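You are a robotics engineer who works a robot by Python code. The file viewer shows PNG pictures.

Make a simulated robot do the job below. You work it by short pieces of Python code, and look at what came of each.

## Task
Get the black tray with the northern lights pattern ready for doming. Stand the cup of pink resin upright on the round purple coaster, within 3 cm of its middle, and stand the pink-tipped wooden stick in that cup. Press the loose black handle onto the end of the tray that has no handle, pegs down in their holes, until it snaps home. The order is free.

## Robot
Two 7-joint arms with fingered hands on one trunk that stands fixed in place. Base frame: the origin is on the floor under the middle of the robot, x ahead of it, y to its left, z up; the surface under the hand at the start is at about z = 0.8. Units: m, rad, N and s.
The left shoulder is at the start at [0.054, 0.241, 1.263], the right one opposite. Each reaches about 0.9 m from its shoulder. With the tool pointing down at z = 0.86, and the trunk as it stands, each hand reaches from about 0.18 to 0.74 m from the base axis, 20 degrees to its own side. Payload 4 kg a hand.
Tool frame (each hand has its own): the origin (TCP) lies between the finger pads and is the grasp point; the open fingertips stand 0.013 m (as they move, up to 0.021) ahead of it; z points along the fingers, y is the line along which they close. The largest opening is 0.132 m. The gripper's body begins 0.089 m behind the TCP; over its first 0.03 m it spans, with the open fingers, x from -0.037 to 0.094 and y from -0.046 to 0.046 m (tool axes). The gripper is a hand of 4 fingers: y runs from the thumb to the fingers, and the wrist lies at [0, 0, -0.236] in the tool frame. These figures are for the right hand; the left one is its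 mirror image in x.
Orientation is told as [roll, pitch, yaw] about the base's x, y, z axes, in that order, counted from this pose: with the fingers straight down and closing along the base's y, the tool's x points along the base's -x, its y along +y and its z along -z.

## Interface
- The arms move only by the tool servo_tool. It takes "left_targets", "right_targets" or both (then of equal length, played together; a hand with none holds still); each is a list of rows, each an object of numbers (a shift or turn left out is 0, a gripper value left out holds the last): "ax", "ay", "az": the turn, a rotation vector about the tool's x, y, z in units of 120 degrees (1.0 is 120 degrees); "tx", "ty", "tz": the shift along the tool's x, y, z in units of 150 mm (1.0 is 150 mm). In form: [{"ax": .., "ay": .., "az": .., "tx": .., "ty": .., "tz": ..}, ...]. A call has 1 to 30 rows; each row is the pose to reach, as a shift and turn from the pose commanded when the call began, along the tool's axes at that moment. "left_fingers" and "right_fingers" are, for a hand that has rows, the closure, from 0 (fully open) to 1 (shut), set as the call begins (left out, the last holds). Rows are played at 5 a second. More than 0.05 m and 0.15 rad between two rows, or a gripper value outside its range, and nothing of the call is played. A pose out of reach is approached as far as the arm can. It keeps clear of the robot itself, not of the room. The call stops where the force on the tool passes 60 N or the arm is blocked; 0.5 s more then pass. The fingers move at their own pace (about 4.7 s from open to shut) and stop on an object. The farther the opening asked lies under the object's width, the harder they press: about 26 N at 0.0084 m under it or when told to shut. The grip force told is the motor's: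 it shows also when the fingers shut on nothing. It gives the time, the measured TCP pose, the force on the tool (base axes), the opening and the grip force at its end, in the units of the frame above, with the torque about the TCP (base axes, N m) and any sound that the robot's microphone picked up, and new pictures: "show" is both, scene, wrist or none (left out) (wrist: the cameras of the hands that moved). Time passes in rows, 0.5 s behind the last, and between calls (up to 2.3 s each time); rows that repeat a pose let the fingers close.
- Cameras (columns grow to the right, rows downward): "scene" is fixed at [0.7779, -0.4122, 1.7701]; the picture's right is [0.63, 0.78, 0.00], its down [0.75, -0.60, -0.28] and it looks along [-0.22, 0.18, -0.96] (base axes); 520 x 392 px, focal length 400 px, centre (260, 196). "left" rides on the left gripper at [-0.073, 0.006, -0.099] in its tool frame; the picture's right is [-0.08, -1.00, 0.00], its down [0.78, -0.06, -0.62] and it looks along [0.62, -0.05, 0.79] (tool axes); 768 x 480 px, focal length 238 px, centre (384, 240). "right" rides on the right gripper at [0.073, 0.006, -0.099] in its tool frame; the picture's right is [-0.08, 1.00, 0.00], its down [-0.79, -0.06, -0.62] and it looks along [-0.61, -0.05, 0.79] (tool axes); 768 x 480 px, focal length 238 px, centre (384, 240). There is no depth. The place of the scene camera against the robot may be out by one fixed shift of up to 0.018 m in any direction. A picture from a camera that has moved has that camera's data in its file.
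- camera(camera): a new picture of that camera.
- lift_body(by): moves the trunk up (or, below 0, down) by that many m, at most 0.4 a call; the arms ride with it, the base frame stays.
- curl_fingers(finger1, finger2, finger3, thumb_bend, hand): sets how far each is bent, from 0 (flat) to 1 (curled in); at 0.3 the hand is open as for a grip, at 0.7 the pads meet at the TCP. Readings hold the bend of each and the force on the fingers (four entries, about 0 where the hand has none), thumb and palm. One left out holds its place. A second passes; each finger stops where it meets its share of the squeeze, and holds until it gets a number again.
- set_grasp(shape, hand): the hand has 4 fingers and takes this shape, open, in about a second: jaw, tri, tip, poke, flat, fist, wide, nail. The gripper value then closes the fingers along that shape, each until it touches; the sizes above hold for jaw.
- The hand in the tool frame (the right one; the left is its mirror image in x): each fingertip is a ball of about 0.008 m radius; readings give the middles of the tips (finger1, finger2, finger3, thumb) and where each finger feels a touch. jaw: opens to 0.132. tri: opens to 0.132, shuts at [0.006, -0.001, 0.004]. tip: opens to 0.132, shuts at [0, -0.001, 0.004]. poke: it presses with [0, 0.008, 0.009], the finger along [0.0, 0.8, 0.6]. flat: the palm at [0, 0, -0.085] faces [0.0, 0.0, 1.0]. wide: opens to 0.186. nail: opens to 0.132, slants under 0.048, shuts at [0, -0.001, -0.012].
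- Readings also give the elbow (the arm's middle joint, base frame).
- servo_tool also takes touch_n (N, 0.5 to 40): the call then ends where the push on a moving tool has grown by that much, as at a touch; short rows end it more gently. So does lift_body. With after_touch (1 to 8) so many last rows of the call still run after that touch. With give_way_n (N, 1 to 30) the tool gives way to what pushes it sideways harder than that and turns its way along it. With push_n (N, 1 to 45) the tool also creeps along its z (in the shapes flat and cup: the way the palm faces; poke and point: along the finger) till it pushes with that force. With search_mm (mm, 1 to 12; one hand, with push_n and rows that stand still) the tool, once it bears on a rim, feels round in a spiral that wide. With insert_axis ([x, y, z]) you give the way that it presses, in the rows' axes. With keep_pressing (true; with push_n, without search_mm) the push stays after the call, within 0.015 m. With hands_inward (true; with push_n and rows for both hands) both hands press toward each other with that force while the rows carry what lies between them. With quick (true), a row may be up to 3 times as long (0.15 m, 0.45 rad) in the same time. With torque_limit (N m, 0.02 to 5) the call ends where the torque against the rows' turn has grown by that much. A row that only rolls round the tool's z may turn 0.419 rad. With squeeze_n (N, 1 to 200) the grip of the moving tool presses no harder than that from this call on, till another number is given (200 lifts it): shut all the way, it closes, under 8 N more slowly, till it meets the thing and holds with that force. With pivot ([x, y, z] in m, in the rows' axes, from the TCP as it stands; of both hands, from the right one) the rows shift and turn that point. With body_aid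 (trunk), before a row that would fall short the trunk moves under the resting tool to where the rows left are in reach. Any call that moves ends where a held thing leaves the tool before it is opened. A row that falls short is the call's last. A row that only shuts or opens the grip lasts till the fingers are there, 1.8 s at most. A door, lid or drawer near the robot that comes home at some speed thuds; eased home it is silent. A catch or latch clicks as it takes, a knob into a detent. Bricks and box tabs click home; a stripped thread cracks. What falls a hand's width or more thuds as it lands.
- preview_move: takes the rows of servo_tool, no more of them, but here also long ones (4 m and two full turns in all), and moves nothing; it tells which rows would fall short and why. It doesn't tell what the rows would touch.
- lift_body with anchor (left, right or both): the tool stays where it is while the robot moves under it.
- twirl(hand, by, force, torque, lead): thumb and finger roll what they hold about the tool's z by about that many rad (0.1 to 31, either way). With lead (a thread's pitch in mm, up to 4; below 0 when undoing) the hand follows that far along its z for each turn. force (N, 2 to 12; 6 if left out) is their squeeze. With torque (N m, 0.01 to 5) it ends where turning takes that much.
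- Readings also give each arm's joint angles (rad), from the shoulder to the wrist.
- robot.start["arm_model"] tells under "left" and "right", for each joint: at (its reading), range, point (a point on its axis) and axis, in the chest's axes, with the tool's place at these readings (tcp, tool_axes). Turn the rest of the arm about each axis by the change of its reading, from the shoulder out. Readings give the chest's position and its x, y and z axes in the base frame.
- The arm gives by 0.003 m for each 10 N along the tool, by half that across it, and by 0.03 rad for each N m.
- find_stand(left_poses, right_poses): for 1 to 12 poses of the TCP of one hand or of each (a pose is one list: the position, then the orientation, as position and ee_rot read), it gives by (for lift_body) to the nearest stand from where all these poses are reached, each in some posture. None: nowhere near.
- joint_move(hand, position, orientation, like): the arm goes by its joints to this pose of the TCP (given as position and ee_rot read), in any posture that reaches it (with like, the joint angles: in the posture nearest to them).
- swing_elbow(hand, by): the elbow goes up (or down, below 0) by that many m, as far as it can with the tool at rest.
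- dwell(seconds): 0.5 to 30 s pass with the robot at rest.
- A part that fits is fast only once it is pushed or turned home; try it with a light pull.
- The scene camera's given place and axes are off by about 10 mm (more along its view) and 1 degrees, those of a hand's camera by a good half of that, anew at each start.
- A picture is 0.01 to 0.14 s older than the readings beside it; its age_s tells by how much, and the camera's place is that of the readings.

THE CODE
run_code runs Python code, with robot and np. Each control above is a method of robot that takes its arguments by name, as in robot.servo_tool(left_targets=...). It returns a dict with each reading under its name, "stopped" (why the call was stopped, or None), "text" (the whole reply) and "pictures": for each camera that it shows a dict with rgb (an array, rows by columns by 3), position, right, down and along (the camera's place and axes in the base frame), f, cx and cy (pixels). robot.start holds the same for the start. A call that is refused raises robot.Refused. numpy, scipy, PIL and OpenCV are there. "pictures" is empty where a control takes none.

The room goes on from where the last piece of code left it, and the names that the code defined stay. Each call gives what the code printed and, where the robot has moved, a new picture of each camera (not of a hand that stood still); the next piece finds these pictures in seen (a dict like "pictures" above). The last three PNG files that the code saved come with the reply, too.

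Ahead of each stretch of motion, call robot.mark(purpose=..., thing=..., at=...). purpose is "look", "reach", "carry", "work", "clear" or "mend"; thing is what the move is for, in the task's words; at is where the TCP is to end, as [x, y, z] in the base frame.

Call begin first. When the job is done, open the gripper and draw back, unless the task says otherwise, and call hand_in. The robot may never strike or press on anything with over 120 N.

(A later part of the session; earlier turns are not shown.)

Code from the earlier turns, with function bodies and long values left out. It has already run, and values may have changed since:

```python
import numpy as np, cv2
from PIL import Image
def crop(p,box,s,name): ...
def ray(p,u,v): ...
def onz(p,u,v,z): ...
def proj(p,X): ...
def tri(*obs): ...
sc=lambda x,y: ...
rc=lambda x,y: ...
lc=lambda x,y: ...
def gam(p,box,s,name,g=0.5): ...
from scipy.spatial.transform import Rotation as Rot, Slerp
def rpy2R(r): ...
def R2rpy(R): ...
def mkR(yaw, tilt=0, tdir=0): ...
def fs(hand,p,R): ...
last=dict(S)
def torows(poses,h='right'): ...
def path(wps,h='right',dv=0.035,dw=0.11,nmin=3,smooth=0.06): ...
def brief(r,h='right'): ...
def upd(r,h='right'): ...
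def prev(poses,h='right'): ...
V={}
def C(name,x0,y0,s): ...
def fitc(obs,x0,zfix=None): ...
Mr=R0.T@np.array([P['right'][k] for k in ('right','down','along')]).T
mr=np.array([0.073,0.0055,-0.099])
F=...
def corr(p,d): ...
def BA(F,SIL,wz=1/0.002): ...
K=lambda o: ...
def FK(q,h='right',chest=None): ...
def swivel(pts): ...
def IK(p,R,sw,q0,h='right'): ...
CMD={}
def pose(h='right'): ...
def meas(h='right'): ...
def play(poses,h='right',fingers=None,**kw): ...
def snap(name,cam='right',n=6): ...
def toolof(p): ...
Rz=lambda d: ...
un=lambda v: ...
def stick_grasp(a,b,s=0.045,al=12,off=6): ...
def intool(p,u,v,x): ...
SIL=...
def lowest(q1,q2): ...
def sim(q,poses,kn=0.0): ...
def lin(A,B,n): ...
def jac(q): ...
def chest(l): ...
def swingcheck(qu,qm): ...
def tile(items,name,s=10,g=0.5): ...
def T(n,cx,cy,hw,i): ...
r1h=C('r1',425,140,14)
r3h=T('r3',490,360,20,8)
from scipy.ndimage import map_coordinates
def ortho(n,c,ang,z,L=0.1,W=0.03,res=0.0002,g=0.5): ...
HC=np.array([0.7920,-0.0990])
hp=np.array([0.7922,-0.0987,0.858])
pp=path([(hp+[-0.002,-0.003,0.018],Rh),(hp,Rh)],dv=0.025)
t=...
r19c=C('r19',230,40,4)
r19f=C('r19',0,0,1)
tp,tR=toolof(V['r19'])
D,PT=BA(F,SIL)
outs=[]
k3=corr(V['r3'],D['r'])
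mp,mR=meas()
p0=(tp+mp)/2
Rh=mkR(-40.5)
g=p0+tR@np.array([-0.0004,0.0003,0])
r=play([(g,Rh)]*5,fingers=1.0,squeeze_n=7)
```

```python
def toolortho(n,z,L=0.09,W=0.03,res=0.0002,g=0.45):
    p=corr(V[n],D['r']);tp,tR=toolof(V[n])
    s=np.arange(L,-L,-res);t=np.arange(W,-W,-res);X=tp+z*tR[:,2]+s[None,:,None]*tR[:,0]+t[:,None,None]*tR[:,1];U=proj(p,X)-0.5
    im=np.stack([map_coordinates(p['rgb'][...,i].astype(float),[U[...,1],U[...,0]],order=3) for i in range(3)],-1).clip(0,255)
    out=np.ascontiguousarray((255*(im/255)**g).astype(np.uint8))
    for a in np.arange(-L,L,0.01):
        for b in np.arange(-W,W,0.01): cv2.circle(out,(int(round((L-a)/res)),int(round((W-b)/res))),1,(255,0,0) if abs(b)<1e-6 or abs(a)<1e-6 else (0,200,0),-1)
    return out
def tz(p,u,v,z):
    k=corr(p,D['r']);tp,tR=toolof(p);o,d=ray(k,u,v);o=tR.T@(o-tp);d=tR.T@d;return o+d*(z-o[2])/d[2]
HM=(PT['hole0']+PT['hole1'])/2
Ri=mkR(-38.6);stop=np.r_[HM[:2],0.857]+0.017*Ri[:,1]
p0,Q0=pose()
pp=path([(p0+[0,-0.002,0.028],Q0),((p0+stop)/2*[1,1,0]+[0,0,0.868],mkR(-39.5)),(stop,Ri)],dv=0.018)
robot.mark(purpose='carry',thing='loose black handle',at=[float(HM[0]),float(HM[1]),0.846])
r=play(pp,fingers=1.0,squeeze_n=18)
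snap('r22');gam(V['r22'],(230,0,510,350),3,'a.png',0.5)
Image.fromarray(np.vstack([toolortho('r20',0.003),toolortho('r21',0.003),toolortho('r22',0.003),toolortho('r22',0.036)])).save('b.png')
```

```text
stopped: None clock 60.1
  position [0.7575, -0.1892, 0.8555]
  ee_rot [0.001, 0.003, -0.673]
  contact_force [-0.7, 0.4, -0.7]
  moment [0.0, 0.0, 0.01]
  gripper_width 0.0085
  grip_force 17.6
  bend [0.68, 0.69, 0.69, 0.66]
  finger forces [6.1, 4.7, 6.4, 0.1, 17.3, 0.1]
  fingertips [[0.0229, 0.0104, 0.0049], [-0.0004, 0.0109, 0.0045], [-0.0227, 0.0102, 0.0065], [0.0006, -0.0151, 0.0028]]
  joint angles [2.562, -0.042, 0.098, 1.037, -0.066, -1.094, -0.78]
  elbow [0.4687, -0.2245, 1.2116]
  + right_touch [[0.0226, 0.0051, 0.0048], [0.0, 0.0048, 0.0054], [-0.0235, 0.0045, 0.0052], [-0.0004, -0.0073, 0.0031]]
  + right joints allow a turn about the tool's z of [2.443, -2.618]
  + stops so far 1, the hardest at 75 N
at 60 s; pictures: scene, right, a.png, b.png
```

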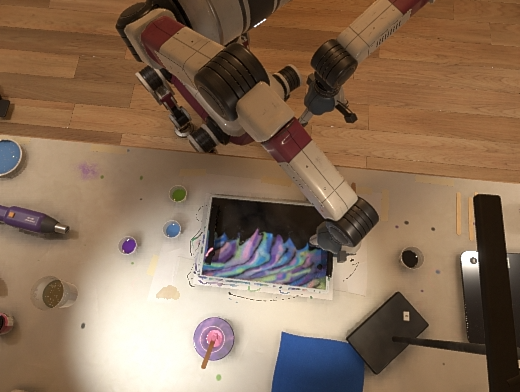

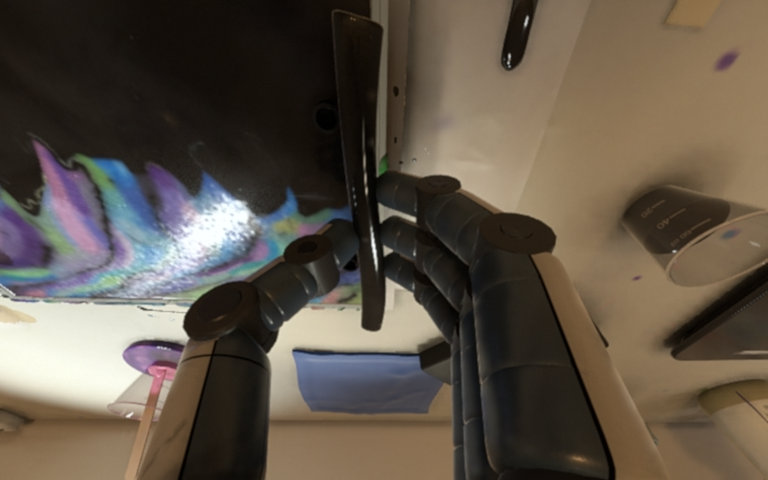

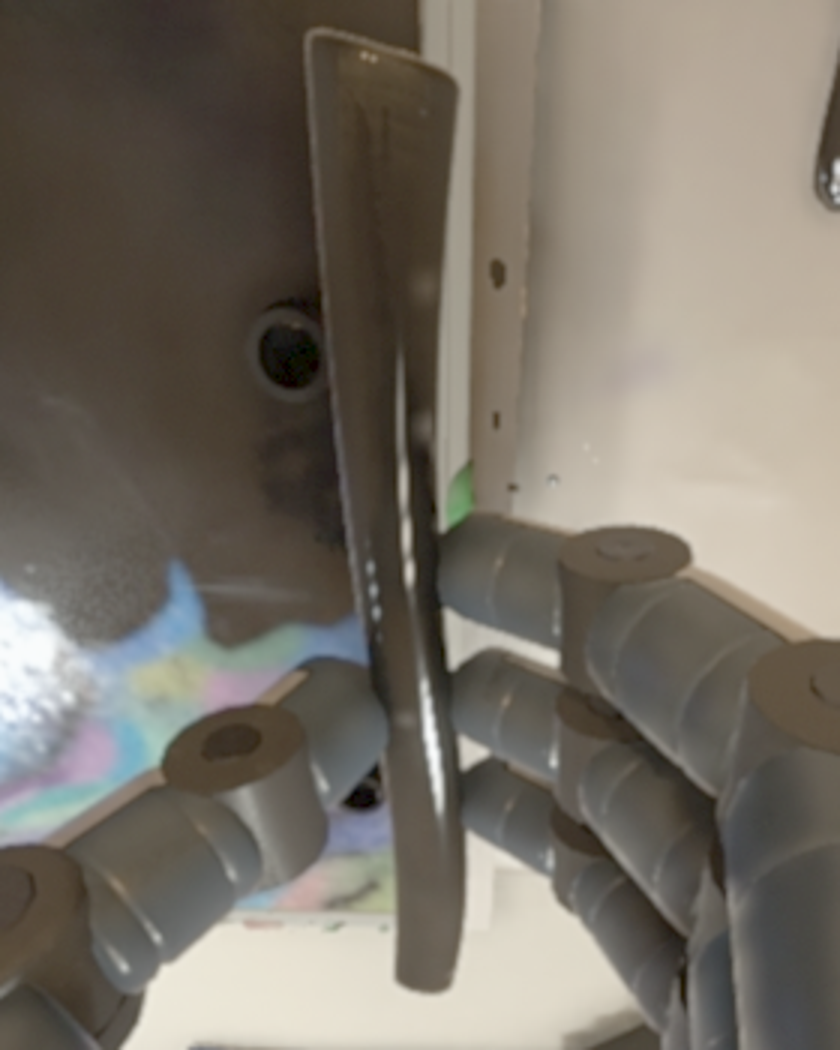

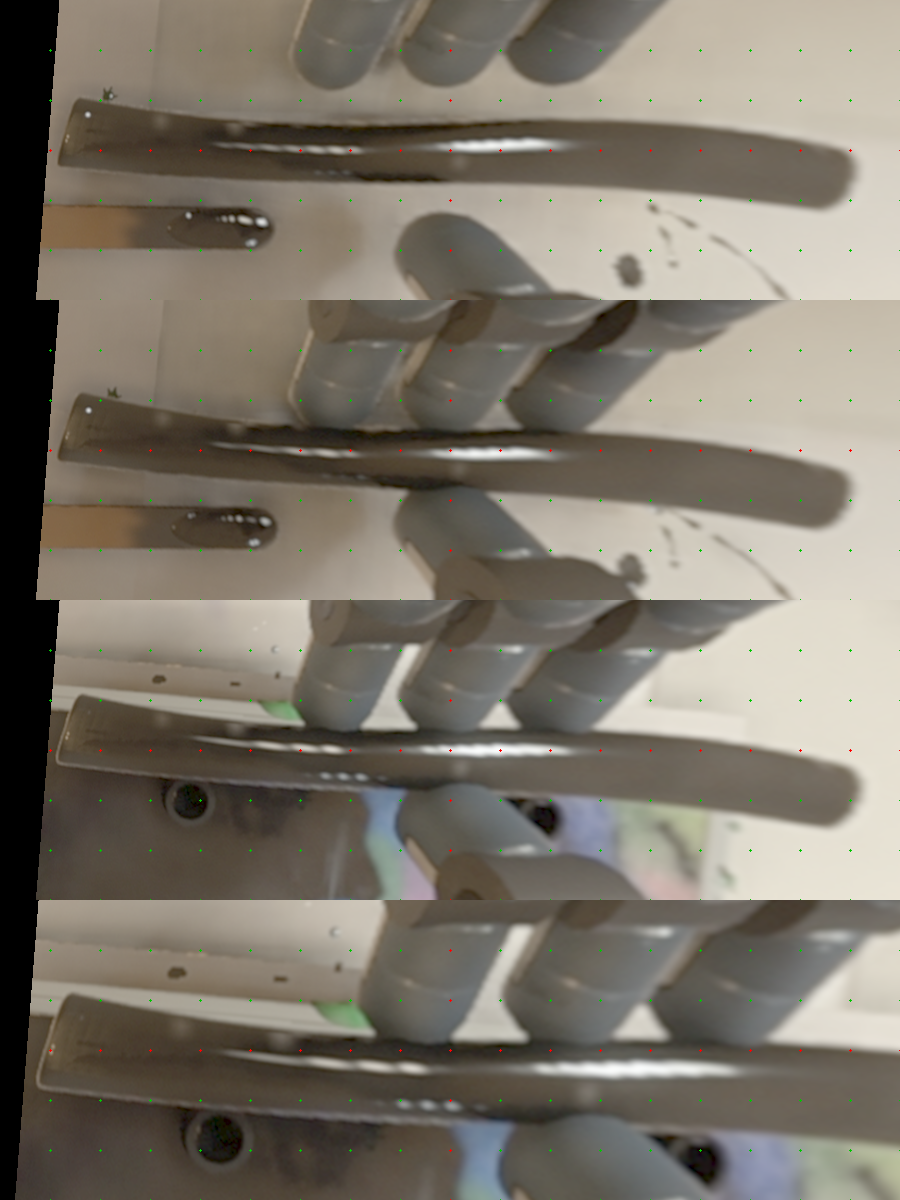

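```python
snap('r22',n=10);snap('s22','scene')
tile([('r20',376,320,16),('r21',370,320,16),('r22',371,321,16),('r20',356,28,30),('r21',359,28,30),('r22',358,27,30),('r22',327,118,20),('r22',351,263,16),('s22',340,262,24)],'a.png',g=0.45)
e1=np.array([np.cos(np.radians(-41.8)),np.sin(np.radians(-41.8))]);e2=np.array([-e1[1],e1[0]])
for n,o in (('far foot edge',(V['r18'],410+340/12,90+700/12)),('near blob edge',(V['r18'],420+492/12,150/12)),('r1 near',r1h(856,268)),('r1 far',r1h(326,634)),('r3 far',r3h(1018,876))):
    X=onz(*K(o),0.8005)[:2]-HC;print(n,round(X@e1,4),round(X@e2,4))
for k in ('hn','hf'): X=PT[k][:2]-HC;print(k,round(X@e1,4),round(X@e2,4))
print('peg width',np.linalg.norm(onz(*K(r3h(1012,930)),0.807)-onz(*K(r3h(1056,930)),0.807)))
tp,tR=toolof(V['r22']);print(tp,meas()[0]);print([np.round(tR.T@(PT[k]-tp),4) for k in ('hole0','hole1')])
```

```text
far foot edge 0.0453 -0.0036
near blob edge -0.0484 -0.0043
r1 near -0.0494 -0.0018
r1 far 0.0452 -0.0008
r3 far 0.0444 -0.0005
hn -0.0767 0.0016
hf 0.0767 -0.0042
peg width 0.006479246728414761
[ 0.75617117 -0.18868688  0.85663483] [ 0.7575 -0.1892  0.8555]
[array([ 0.0453, -0.0182,  0.0346]), array([-0.0499, -0.0231,  0.0352])]
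at 60 s; pictures: a.png
```

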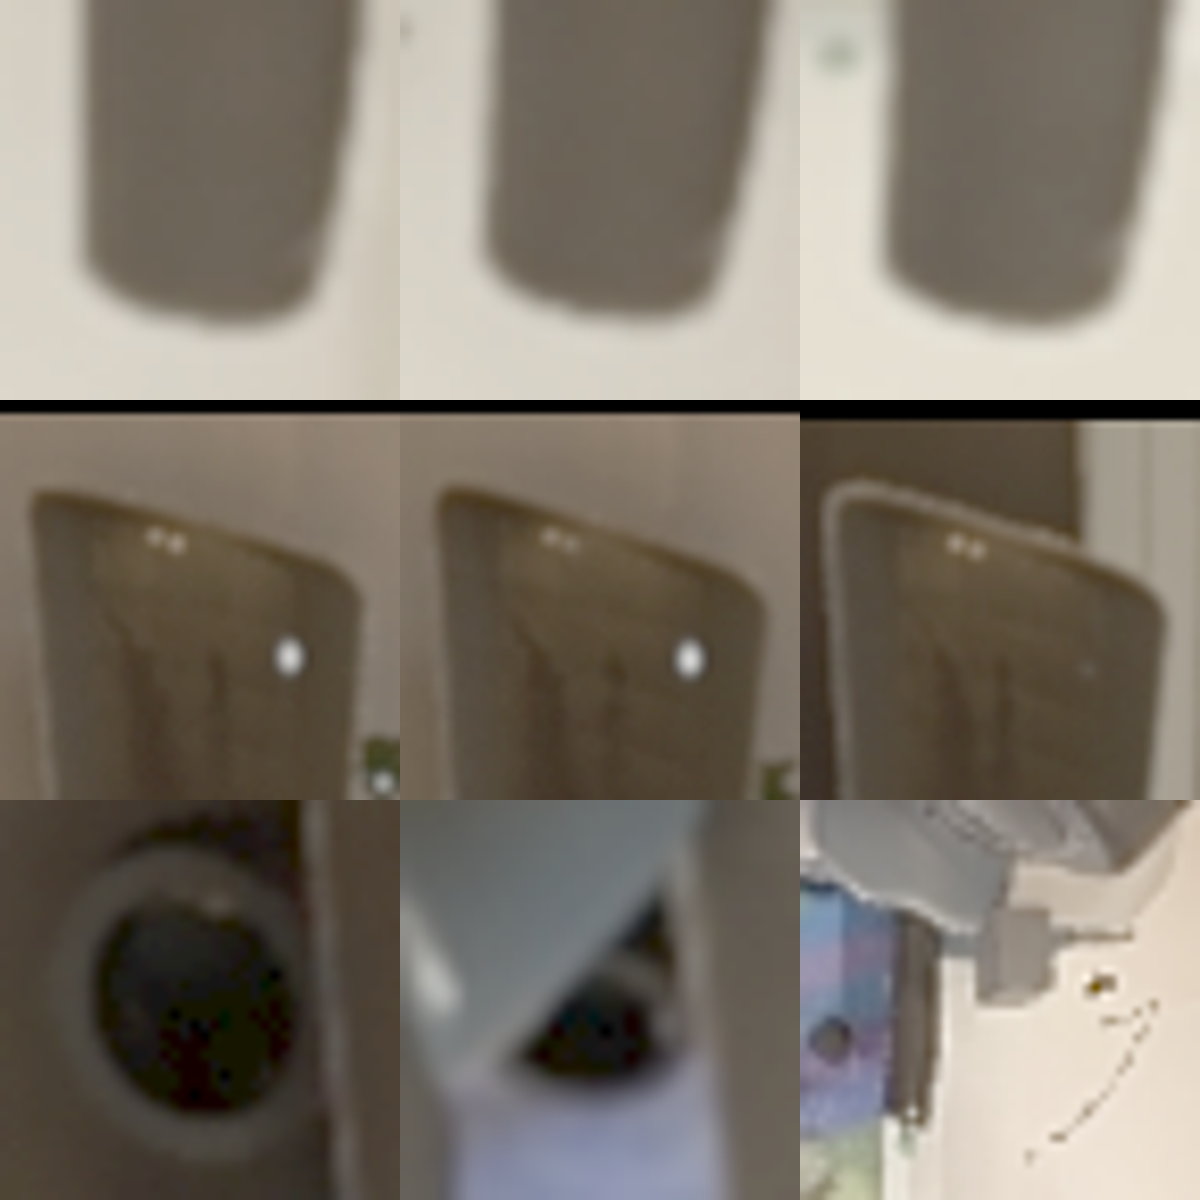

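```python
h0=tz(*T('r22',327,118,20,6)(197,1006),0.035);h1=tz(*T('r22',351,263,16,7)(585,1038),0.035);print(h0,h1,np.linalg.norm(h1-h0))
pg0=np.array([0.0478,0.0,0.0255]);pg1=np.array([-0.0472,-0.0042,0.0255])
H0,H1=tp+tR@h0,tp+tR@h1
yaw=np.degrees(np.arctan2(*(H1-H0)[1::-1]))+np.degrees(np.arctan2(pg0[1]-pg1[1],pg0[0]-pg1[0]));Ri=mkR(yaw);print(yaw)
CMD['right']=(tp,tR)
over=(H0+H1)/2-Ri@((pg0+pg1)/2)+[0,0,0.003];print(over,tR.T@(over-tp))
r=play(path([(over,Ri)],dv=0.008))
snap('r23');tp3,tR3=toolof(V['r23']);print(tp3,R2rpy(tR3))
gam(V['r23'],(230,0,510,350),3,'a.png',0.5)
# where the tray really lies against the hand: match the tray's pattern between the two views
def trayimg(n,pR=None):
    p=dict(V[n])
    if pR is not None:
        p['position']=pR[0]+pR[1]@mr;p['right'],p['down'],p['along']=(pR[1]@Mr).T
    V['_']=p;return ortho('_',(H0+H1)/2,-41.8,0.8145,L=0.11,W=0.2,res=0.0004)
A=trayimg('r22');B=trayimg('r23',(over,Ri))
Image.fromarray(np.hstack([A[0],B[0]])).save('b.png')
```

```text
[ 0.04651768 -0.017464    0.035     ] [-0.04923528 -0.02269095  0.035     ] 0.09589551947694333
-39.2519429201946
[ 0.74614629 -0.20377407  0.85016785] [-0.001612   -0.01803198  0.00649558]
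stopped: None clock 61.4
  position [0.7464, -0.2057, 0.8492]
  ee_rot [0.001, -0.003, -0.682]
  contact_force [-0.4, 0.6, 0.1]
  moment [0.0, -0.03, 0.02]
  gripper_width 0.0085
  grip_force 18.2
  bend [0.68, 0.69, 0.69, 0.66]
  finger forces [6.1, 4.9, 6.4, 0.0, 17.4, 0.1]
  fingertips [[0.0229, 0.0104, 0.0049], [-0.0004, 0.0109, 0.0045], [-0.0227, 0.0102, 0.0065], [0.0006, -0.0151, 0.0028]]
  joint angles [2.597, -0.021, 0.086, 1.133, -0.073, -1.03, -0.787]
  elbow [0.4606, -0.231, 1.222]
  + right_touch [[0.0232, 0.0052, 0.0057], [-0.0001, 0.0053, 0.0051], [-0.0222, 0.0045, 0.0052], [-0.0001, -0.0078, 0.0027]]
  + right joints allow a turn about the tool's z of [2.269, -2.618]
  + stops so far 1, the hardest at 75 N
[ 0.74673028 -0.20626832  0.84948113] [-0.00095996 -0.0078461  -0.6842596 ]
at 61 s; pictures: scene, right, a.png, b.png
```

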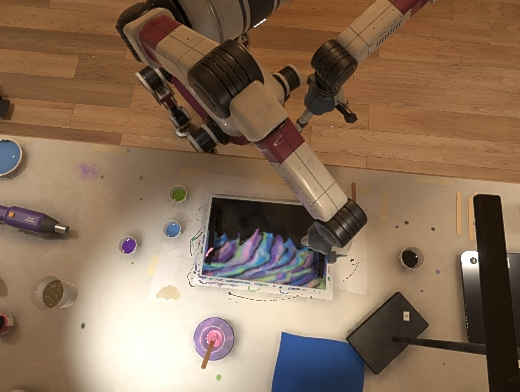

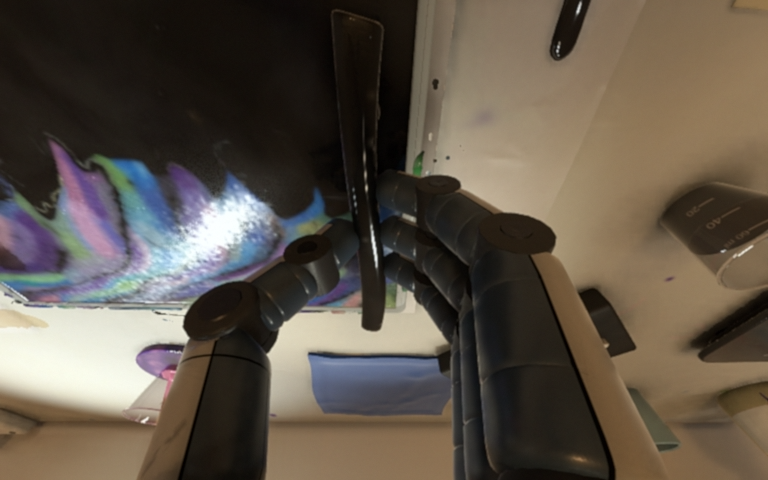

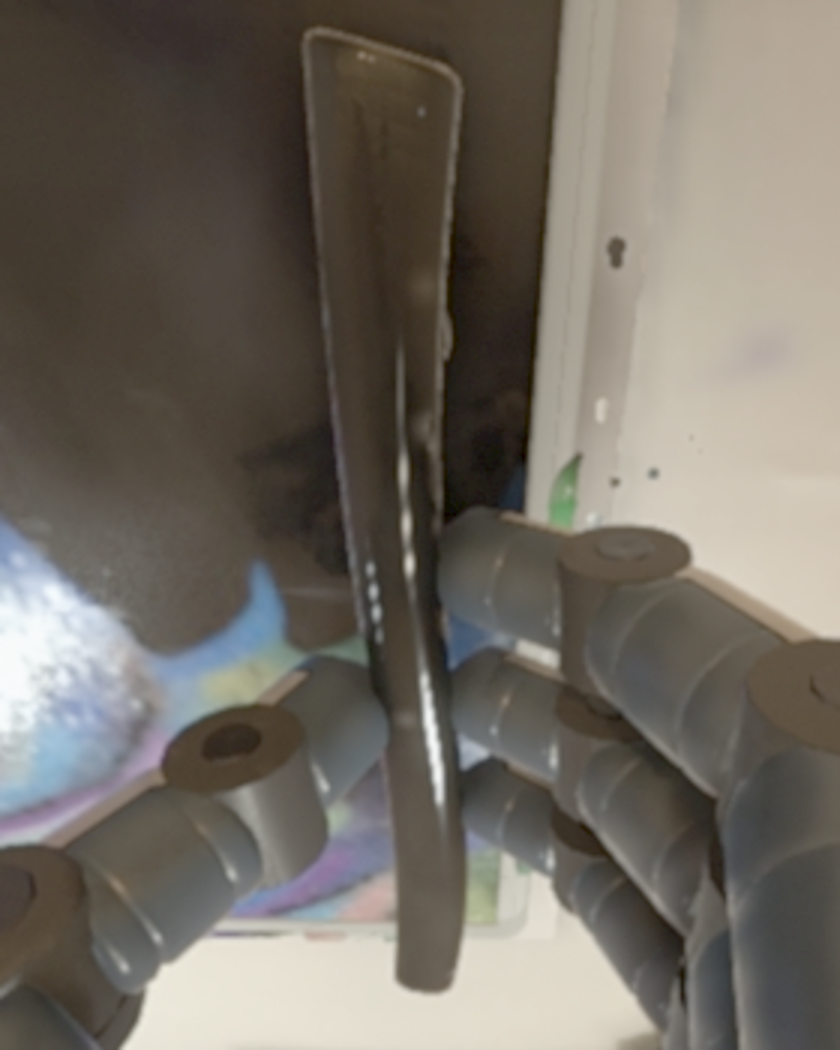

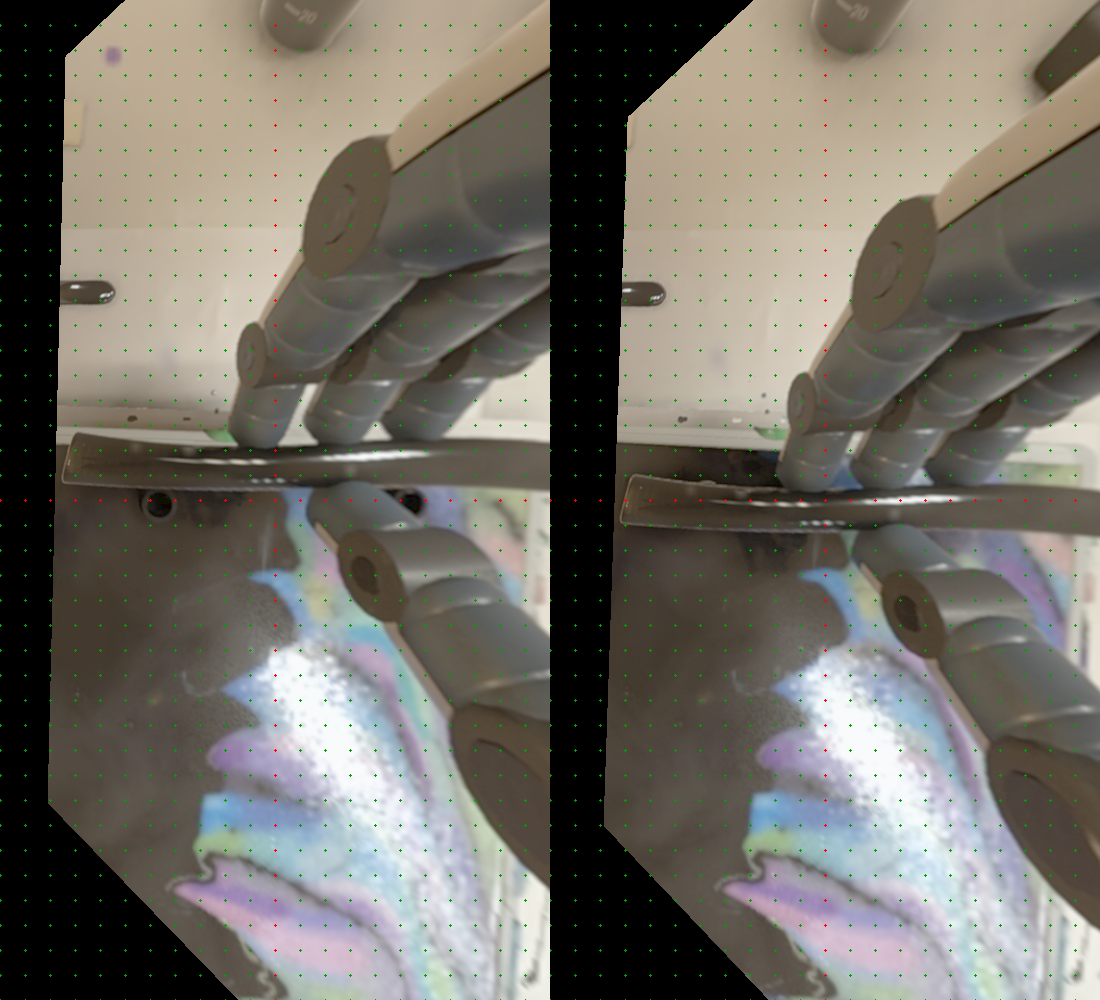

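```python
robot.mark(purpose='work',thing='loose black handle',at=(over-[0,0,0.011]).tolist())
r=play([(over-[0,0,0.0015*i],Ri) for i in range(1,10)],touch_n=3)
print(r['text'].split('chest axes')[1])
snap('r24');print(toolof(V['r24'])[0]);gam(V['r24'],(230,0,510,350),3,'a.png',0.5)
```

```text
stopped: stopped in row 6 (right hand): the force on the tool changed by as much as was asked; the commanded pose now lies on the row's line, as far along as the tool got clock 63.1
  position [0.7455, -0.2067, 0.8454]
  ee_rot [0.001, -0.002, -0.682]
  contact_force [-0.1, -0.1, 0.9]
  moment [0.04, 0.02, -0.01]
  gripper_width 0.0085
  grip_force 18.1
  bend [0.69, 0.69, 0.69, 0.66]
  finger forces [6.4, 5.0, 6.3, 0.0, 18.0, 0.1]
  fingertips [[0.0229, 0.0104, 0.0049], [-0.0004, 0.0099, 0.0051], [-0.0227, 0.0102, 0.0065], [0.0006, -0.0151, 0.0028]]
  joint angles [2.59, -0.017, 0.086, 1.131, -0.075, -1.025, -0.787]
  elbow [0.4593, -0.23, 1.2183]
  + right_touch [[0.0226, 0.0053, 0.0055], [-0.0001, 0.0052, 0.0045], [-0.0227, 0.004, 0.0053], [0.0005, -0.0081, 0.0025]]
  + right joints allow a turn about the tool's z of [2.269, -2.618]
  + stops so far 1, the hardest at 75 N
  + stopped in row 6 (right hand) the force on the tool changed by as much as was asked; the commanded pose now lies on the row's line, as far along as the tool got
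: [[0.907, 0.0, -0.4212], [0.0, 1.0, 0.0], [0.4212, 0.0, 0.907]]
stops so far: 1, the hardest at 75 N
stopped in row 6 (right hand): the force on the tool changed by as much as was asked; the commanded pose now lies on the row's line, as far along as the tool got
[ 0.7466745  -0.20602892  0.84542153]
at 63 s; pictures: scene, right, a.png
```

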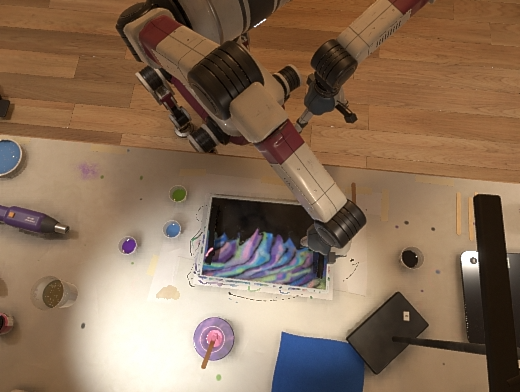

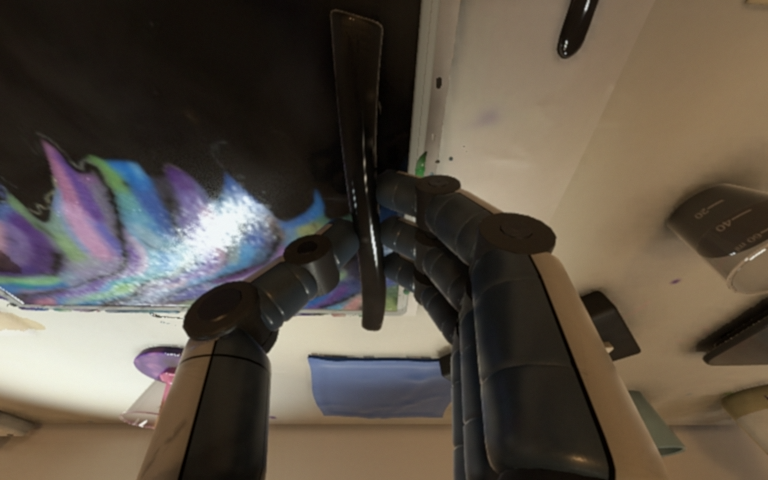

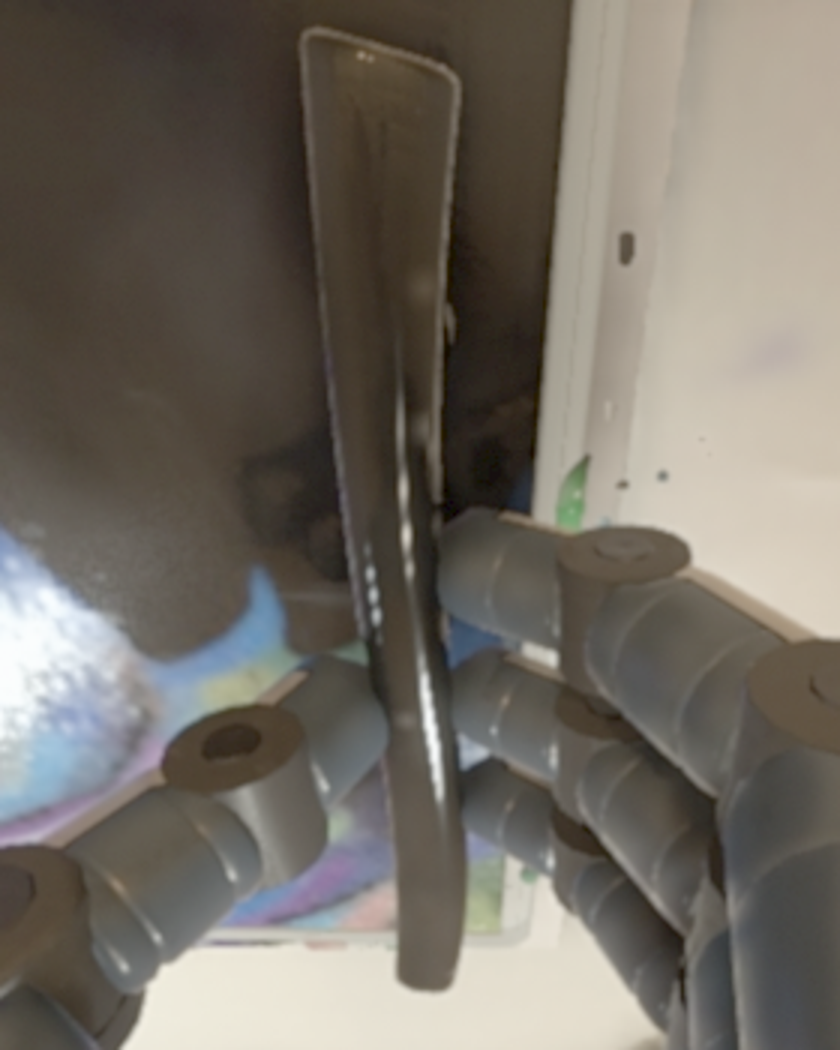

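```python
robot.mark(purpose='work',thing='loose black handle',at=[0.746,-0.206,0.839])
r=upd(robot.servo_tool(right_targets=[{}]*8,push_n=25,search_mm=3));CMD.pop('right',None)
print(r['text'].split('chest axes')[1])
snap('r25');print(toolof(V['r25'])[0]);gam(V['r25'],(230,0,510,350),3,'a.png',0.5)
Image.fromarray(np.vstack([toolortho('r23',0.003),toolortho('r25',0.003)])).save('b.png')
```

```text
stopped: stopped in row 8 (right hand): it sank and bears again, or is held from two sides; the commanded pose is now the measured one clock 73.4
  position [0.75, -0.2053, 0.8391]
  ee_rot [-0.019, 0.007, -0.671]
  contact_force [-2.3, -0.8, 2.8]
  moment [-0.01, -0.04, 0.01]
  gripper_width 0.0095
  grip_force 18.4
  bend [0.69, 0.69, 0.69, 0.66]
  finger forces [5.1, 5.4, 6.3, 0.0, 19.2, 0.0]
  fingertips [[0.0229, 0.0104, 0.0049], [-0.0004, 0.0099, 0.0051], [-0.0231, 0.0091, 0.006], [0.0006, -0.0151, 0.0028]]
  joint angles [2.552, -0.024, 0.089, 1.075, -0.084, -1.061, -0.791]
  elbow [0.4668, -0.2286, 1.2099]
  + right_mean force [0.38, -0.07, 7.3]
  + right_touch [[0.0229, 0.0052, 0.0052], [0.0003, 0.0033, 0.0053], [-0.0224, 0.004, 0.0047], [0.0, -0.0098, 0.0029]]
  + right joints allow a turn about the tool's z of [2.443, -2.618]
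  + the right tool went since the first touch [0.0029, 0.0018, -0.0073]
  + heard snap
  + stops so far 1, the hardest at 75 N
  + stopped in row 8 (right hand) it sank and bears again, or is held from two sides; the commanded pose is now the measured one
: [[0.9068, 0.0, -0.4216], [0.0, 1.0, -0.0001], [0.4216, 0.0001, 0.9068]]
heard: snap
stops so far: 1, the hardest at 75 N
stopped in row 8 (right hand): it sank and bears again, or is held from two sides; the commanded pose is now the measured one
[ 0.74914976 -0.20351395  0.8373083 ]
at 73 s; pictures: scene, right, a.png, b.png
```

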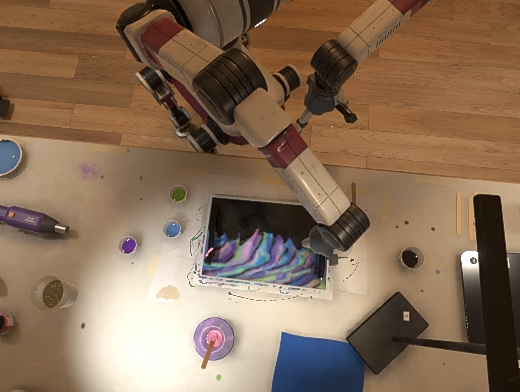

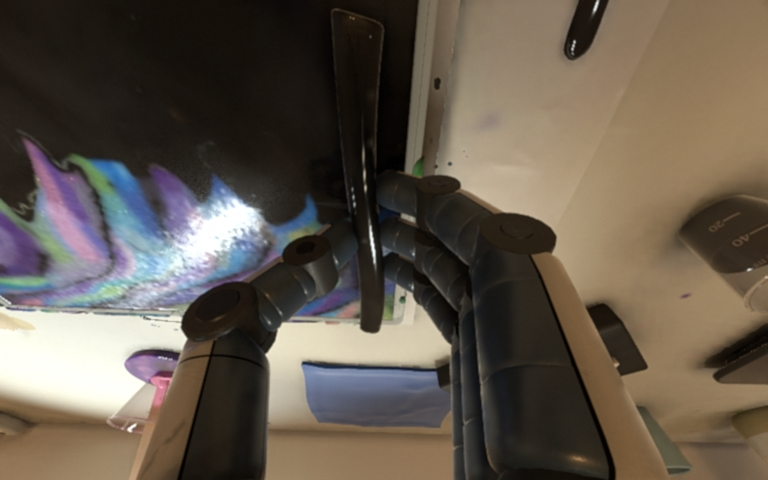

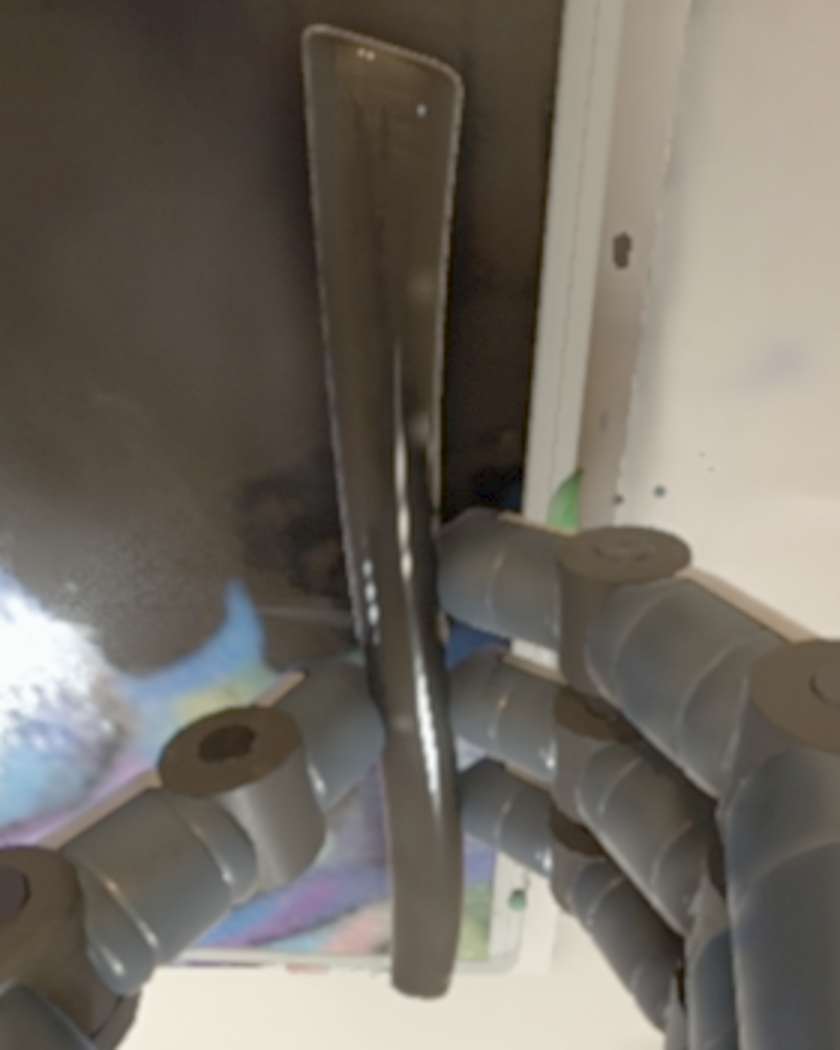

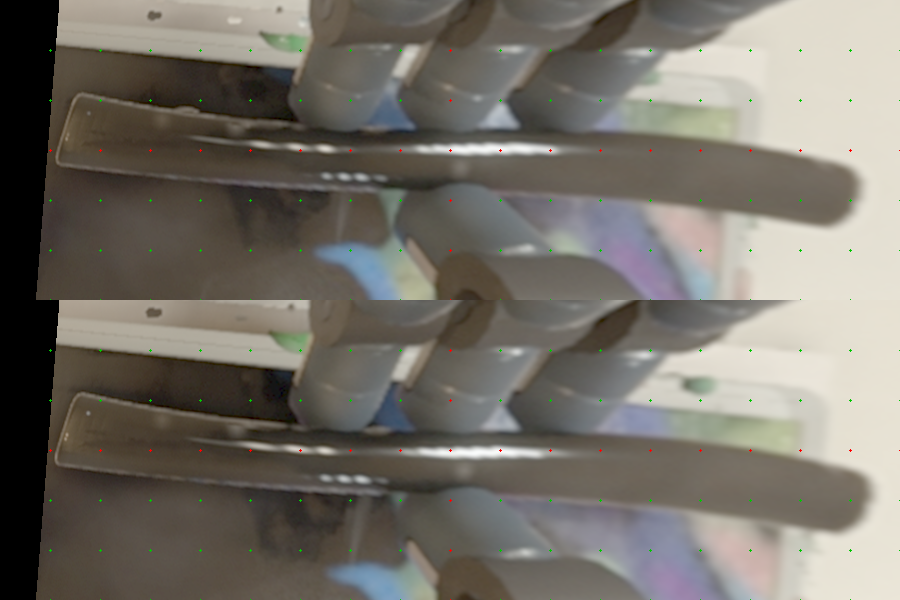

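```python
p0,Q0=meas()
robot.mark(purpose='work',thing='loose black handle',at=(p0+[0,0,0.0025]).tolist())
r=play([(p0+[0,0,z],Q0) for z in (0.0008,0.0016,0.0024,0.0024,0.0024)],touch_n=7)
print(r['text'].split('chest axes')[1])
snap('r26');print(toolof(V['r26'])[0])
Image.fromarray(np.vstack([toolortho('r25',0.003),toolortho('r26',0.003)])).save('b.png')
```

```text
stopped: None clock 74.5
  position [0.7503, -0.204, 0.839]
  ee_rot [-0.019, 0.009, -0.671]
  contact_force [-1.8, -1.6, -1.0]
  moment [0.03, -0.07, 0.0]
  gripper_width 0.0088
  grip_force 18.2
  bend [0.69, 0.69, 0.69, 0.66]
  finger forces [4.7, 4.8, 6.2, 0.0, 18.6, 0.0]
  fingertips [[0.0234, 0.01, 0.0054], [0.0004, 0.0087, 0.0057], [-0.0231, 0.0091, 0.006], [0.0001, -0.0161, 0.003]]
  joint angles [2.552, -0.024, 0.089, 1.075, -0.084, -1.065, -0.791]
  elbow [0.4668, -0.2286, 1.2099]
  + right_mean force [-1.84, -2.34, 0.07]
  + right_touch [[0.0226, 0.0031, 0.0049], [-0.0002, 0.0039, 0.0052], [-0.023, 0.0029, 0.0047], [0.0004, -0.0092, 0.0026]]
  + right joints allow a turn about the tool's z of [2.443, -2.618]
  + stops so far 1, the hardest at 75 N
: [[0.9069, 0.0001, -0.4214], [0.0, 1.0, 0.0002], [0.4214, -0.0002, 0.9069]]
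stops so far: 1, the hardest at 75 N
[ 0.7492062  -0.2044042   0.83937702]
at 75 s; pictures: scene, b.png
```

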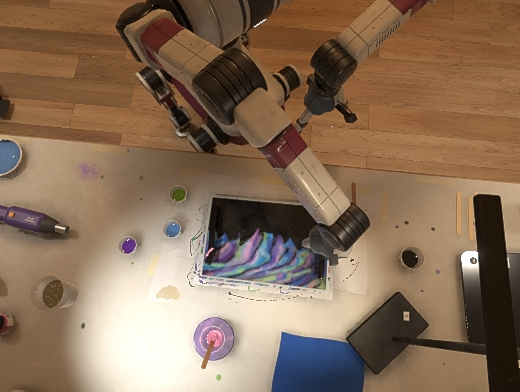

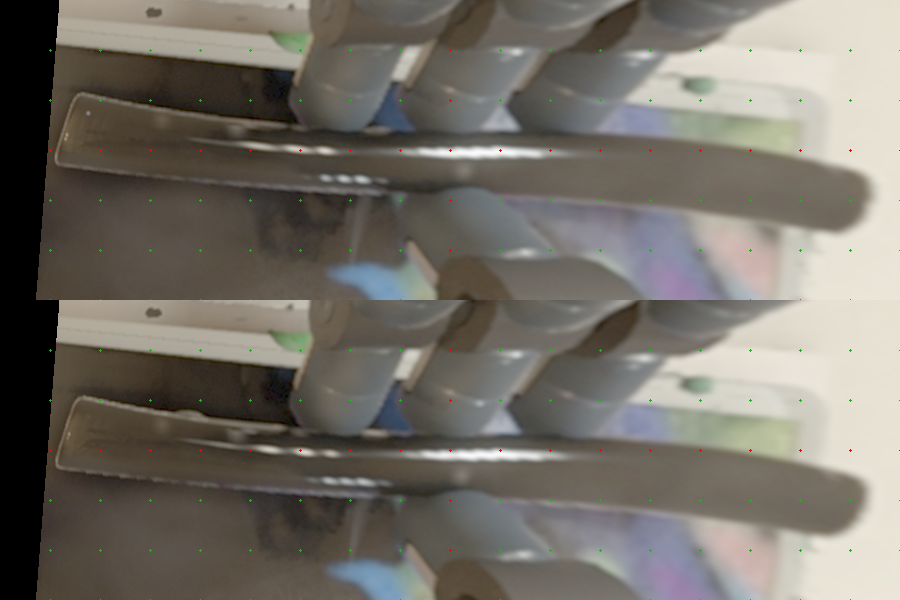

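```python
p0,Q0=pose()
r=play([(p0+[0,0,z],Q0) for z in (0.0007,0.0014,0.002,0.002,0.002)],touch_n=3.5)
snap('r27');print(toolof(V['r27'])[0])
Image.fromarray(np.vstack([toolortho('r26',0.003),toolortho('r27',0.003)])).save('b.png')
Image.fromarray((np.abs(V['r27']['rgb'].astype(int)-V['r26']['rgb'].astype(int))*4).clip(0,255).astype(np.uint8)).save('a.png')
```

```text
stopped: None clock 75.7
  position [0.752, -0.2049, 0.8391]
  ee_rot [-0.019, 0.009, -0.671]
  contact_force [-1.9, -1.4, -3.4]
  moment [0.04, -0.06, -0.03]
  gripper_width 0.0087
  grip_force 18.5
  bend [0.69, 0.69, 0.69, 0.66]
  finger forces [4.8, 4.5, 6.0, 0.0, 17.5, 0.1]
  fingertips [[0.0234, 0.01, 0.0054], [0.0009, 0.0097, 0.0049], [-0.0231, 0.0091, 0.006], [0.0001, -0.0161, 0.003]]
  joint angles [2.548, -0.023, 0.091, 1.066, -0.084, -1.068, -0.791]
  elbow [0.4656, -0.2326, 1.2079]
  + right_mean force [-2.15, -0.65, -3.1]
  + right_touch [[0.0234, 0.0041, 0.0046], [0.0006, 0.0043, 0.0054], [-0.0227, 0.0028, 0.0055], [-0.0001, -0.0088, 0.0034]]
  + right joints allow a turn about the tool's z of [2.443, -2.618]
  + stops so far 1, the hardest at 75 N
[ 0.75171821 -0.20409764  0.83997575]
at 76 s; pictures: scene, b.png, a.png
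```

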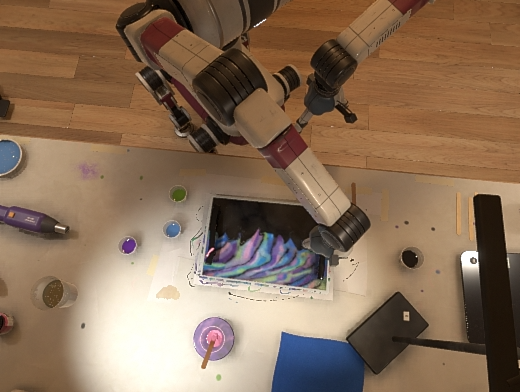

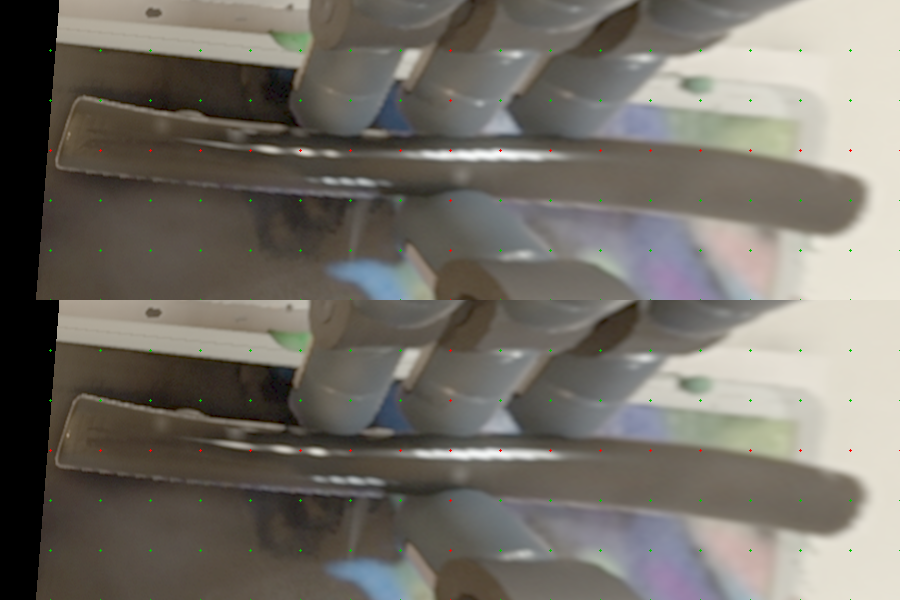

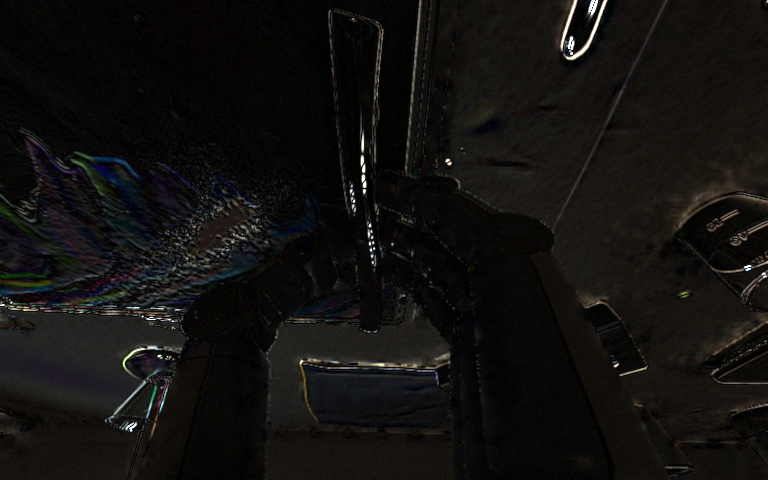

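```python
p0,Q0=pose();rel=p0-[0,0,0.002]
ok=None
for end in ([0.67,-0.25,0.96],[0.69,-0.25,0.96],[0.71,-0.25,0.95]):
    w=[(rel+[0,0,0.04],Q0),(end,mkR(-30))]
    t=robot.preview_move(right_targets=torows(path(w,dv=0.028)))['text'];qq=sim(last['right_joint angles'],path(w,dv=0.028))[-1];print(end,t[:80],np.round(qq,2))
    if t.startswith('every') and qq[0]<2.9: ok=w;break
assert ok
robot.mark(purpose='clear',thing='loose black handle',at=list(end))
r=play([(rel,Q0)]*3,fingers=0.65)
assert r['right_gripper_width']>0.02 and max(r['right_finger forces'])<0.6
r=play(path(ok,dv=0.028),fingers=0.0,squeeze_n=200)
snap('r28');snap('s28','scene',n=10)
a=np.vstack([V['s0']['rgb'][170:385,110:440],V['s28']['rgb'][170:385,110:440]])
Image.fromarray(a).resize((990,1290),Image.BICUBIC).save('a.png')
gam(V['r28'],(150,0,560,300),3,'b.png',0.55)
```

```text
[0.67, -0.25, 0.96] every row is in reach
right fingertips at the last pose, as now bent (base frame [ 2.97  0.09  0.09  1.46 -0.15 -1.08 -0.96]
[0.69, -0.25, 0.96] every row is in reach
right fingertips at the last pose, as now bent (base frame [ 2.91  0.09  0.09  1.36 -0.14 -1.12 -0.97]
[0.71, -0.25, 0.95] every row is in reach
right fingertips at the last pose, as now bent (base frame [ 2.84  0.08  0.1   1.27 -0.14 -1.15 -0.97]
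stopped: None clock 76.8
  position [0.7489, -0.2035, 0.8381]
  ee_rot [-0.022, 0.013, -0.672]
  contact_force [-1.1, -0.1, 0.0]
  moment [0.0, -0.02, -0.02]
  gripper_width 0.0398
  grip_force 0.1
  bend [0.58, 0.58, 0.58, 0.58]
  finger forces [0.0, 0.0, 0.0, 0.0, 0.1, 0.0]
  fingertips [[0.0232, 0.0281, 0.005], [-0.0002, 0.0285, 0.0049], [-0.0231, 0.028, 0.0062], [0.0003, -0.0314, 0.0035]]
  joint angles [2.546, -0.024, 0.091, 1.068, -0.084, -1.068, -0.789]
  elbow [0.4656, -0.2326, 1.2079]
  + right_mean force [0.17, -0.21, -0.01]
  + right joints allow a turn about the tool's z of [2.443, -2.618]
  + stops so far 1, the hardest at 75 N
stopped: None clock 78.7
  position [0.7085, -0.2469, 0.9456]
  ee_rot [0.002, 0.003, -0.528]
  contact_force [-0.3, 0.5, -0.6]
  moment [0.0, 0.0, 0.0]
  gripper_width 0.1316
  grip_force 0.1
  bend [0.3, 0.3, 0.3, 0.27]
  finger forces [0.1, 0.0, 0.1, 0.1, 0.0, 0.0]
  fingertips [[0.0226, 0.0735, 0.0048], [-0.0002, 0.0749, 0.0053], [-0.0231, 0.0732, 0.0065], [0.0001, -0.0762, 0.0034]]
  joint angles [2.836, 0.087, 0.101, 1.274, -0.143, -1.138, -0.967]
  elbow [0.4102, -0.2684, 1.286]
  + right joints allow a turn about the tool's z of [2.618, -2.443]
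  + stops so far 1, the hardest at 75 N
at 79 s; pictures: scene, right, a.png, b.png
```

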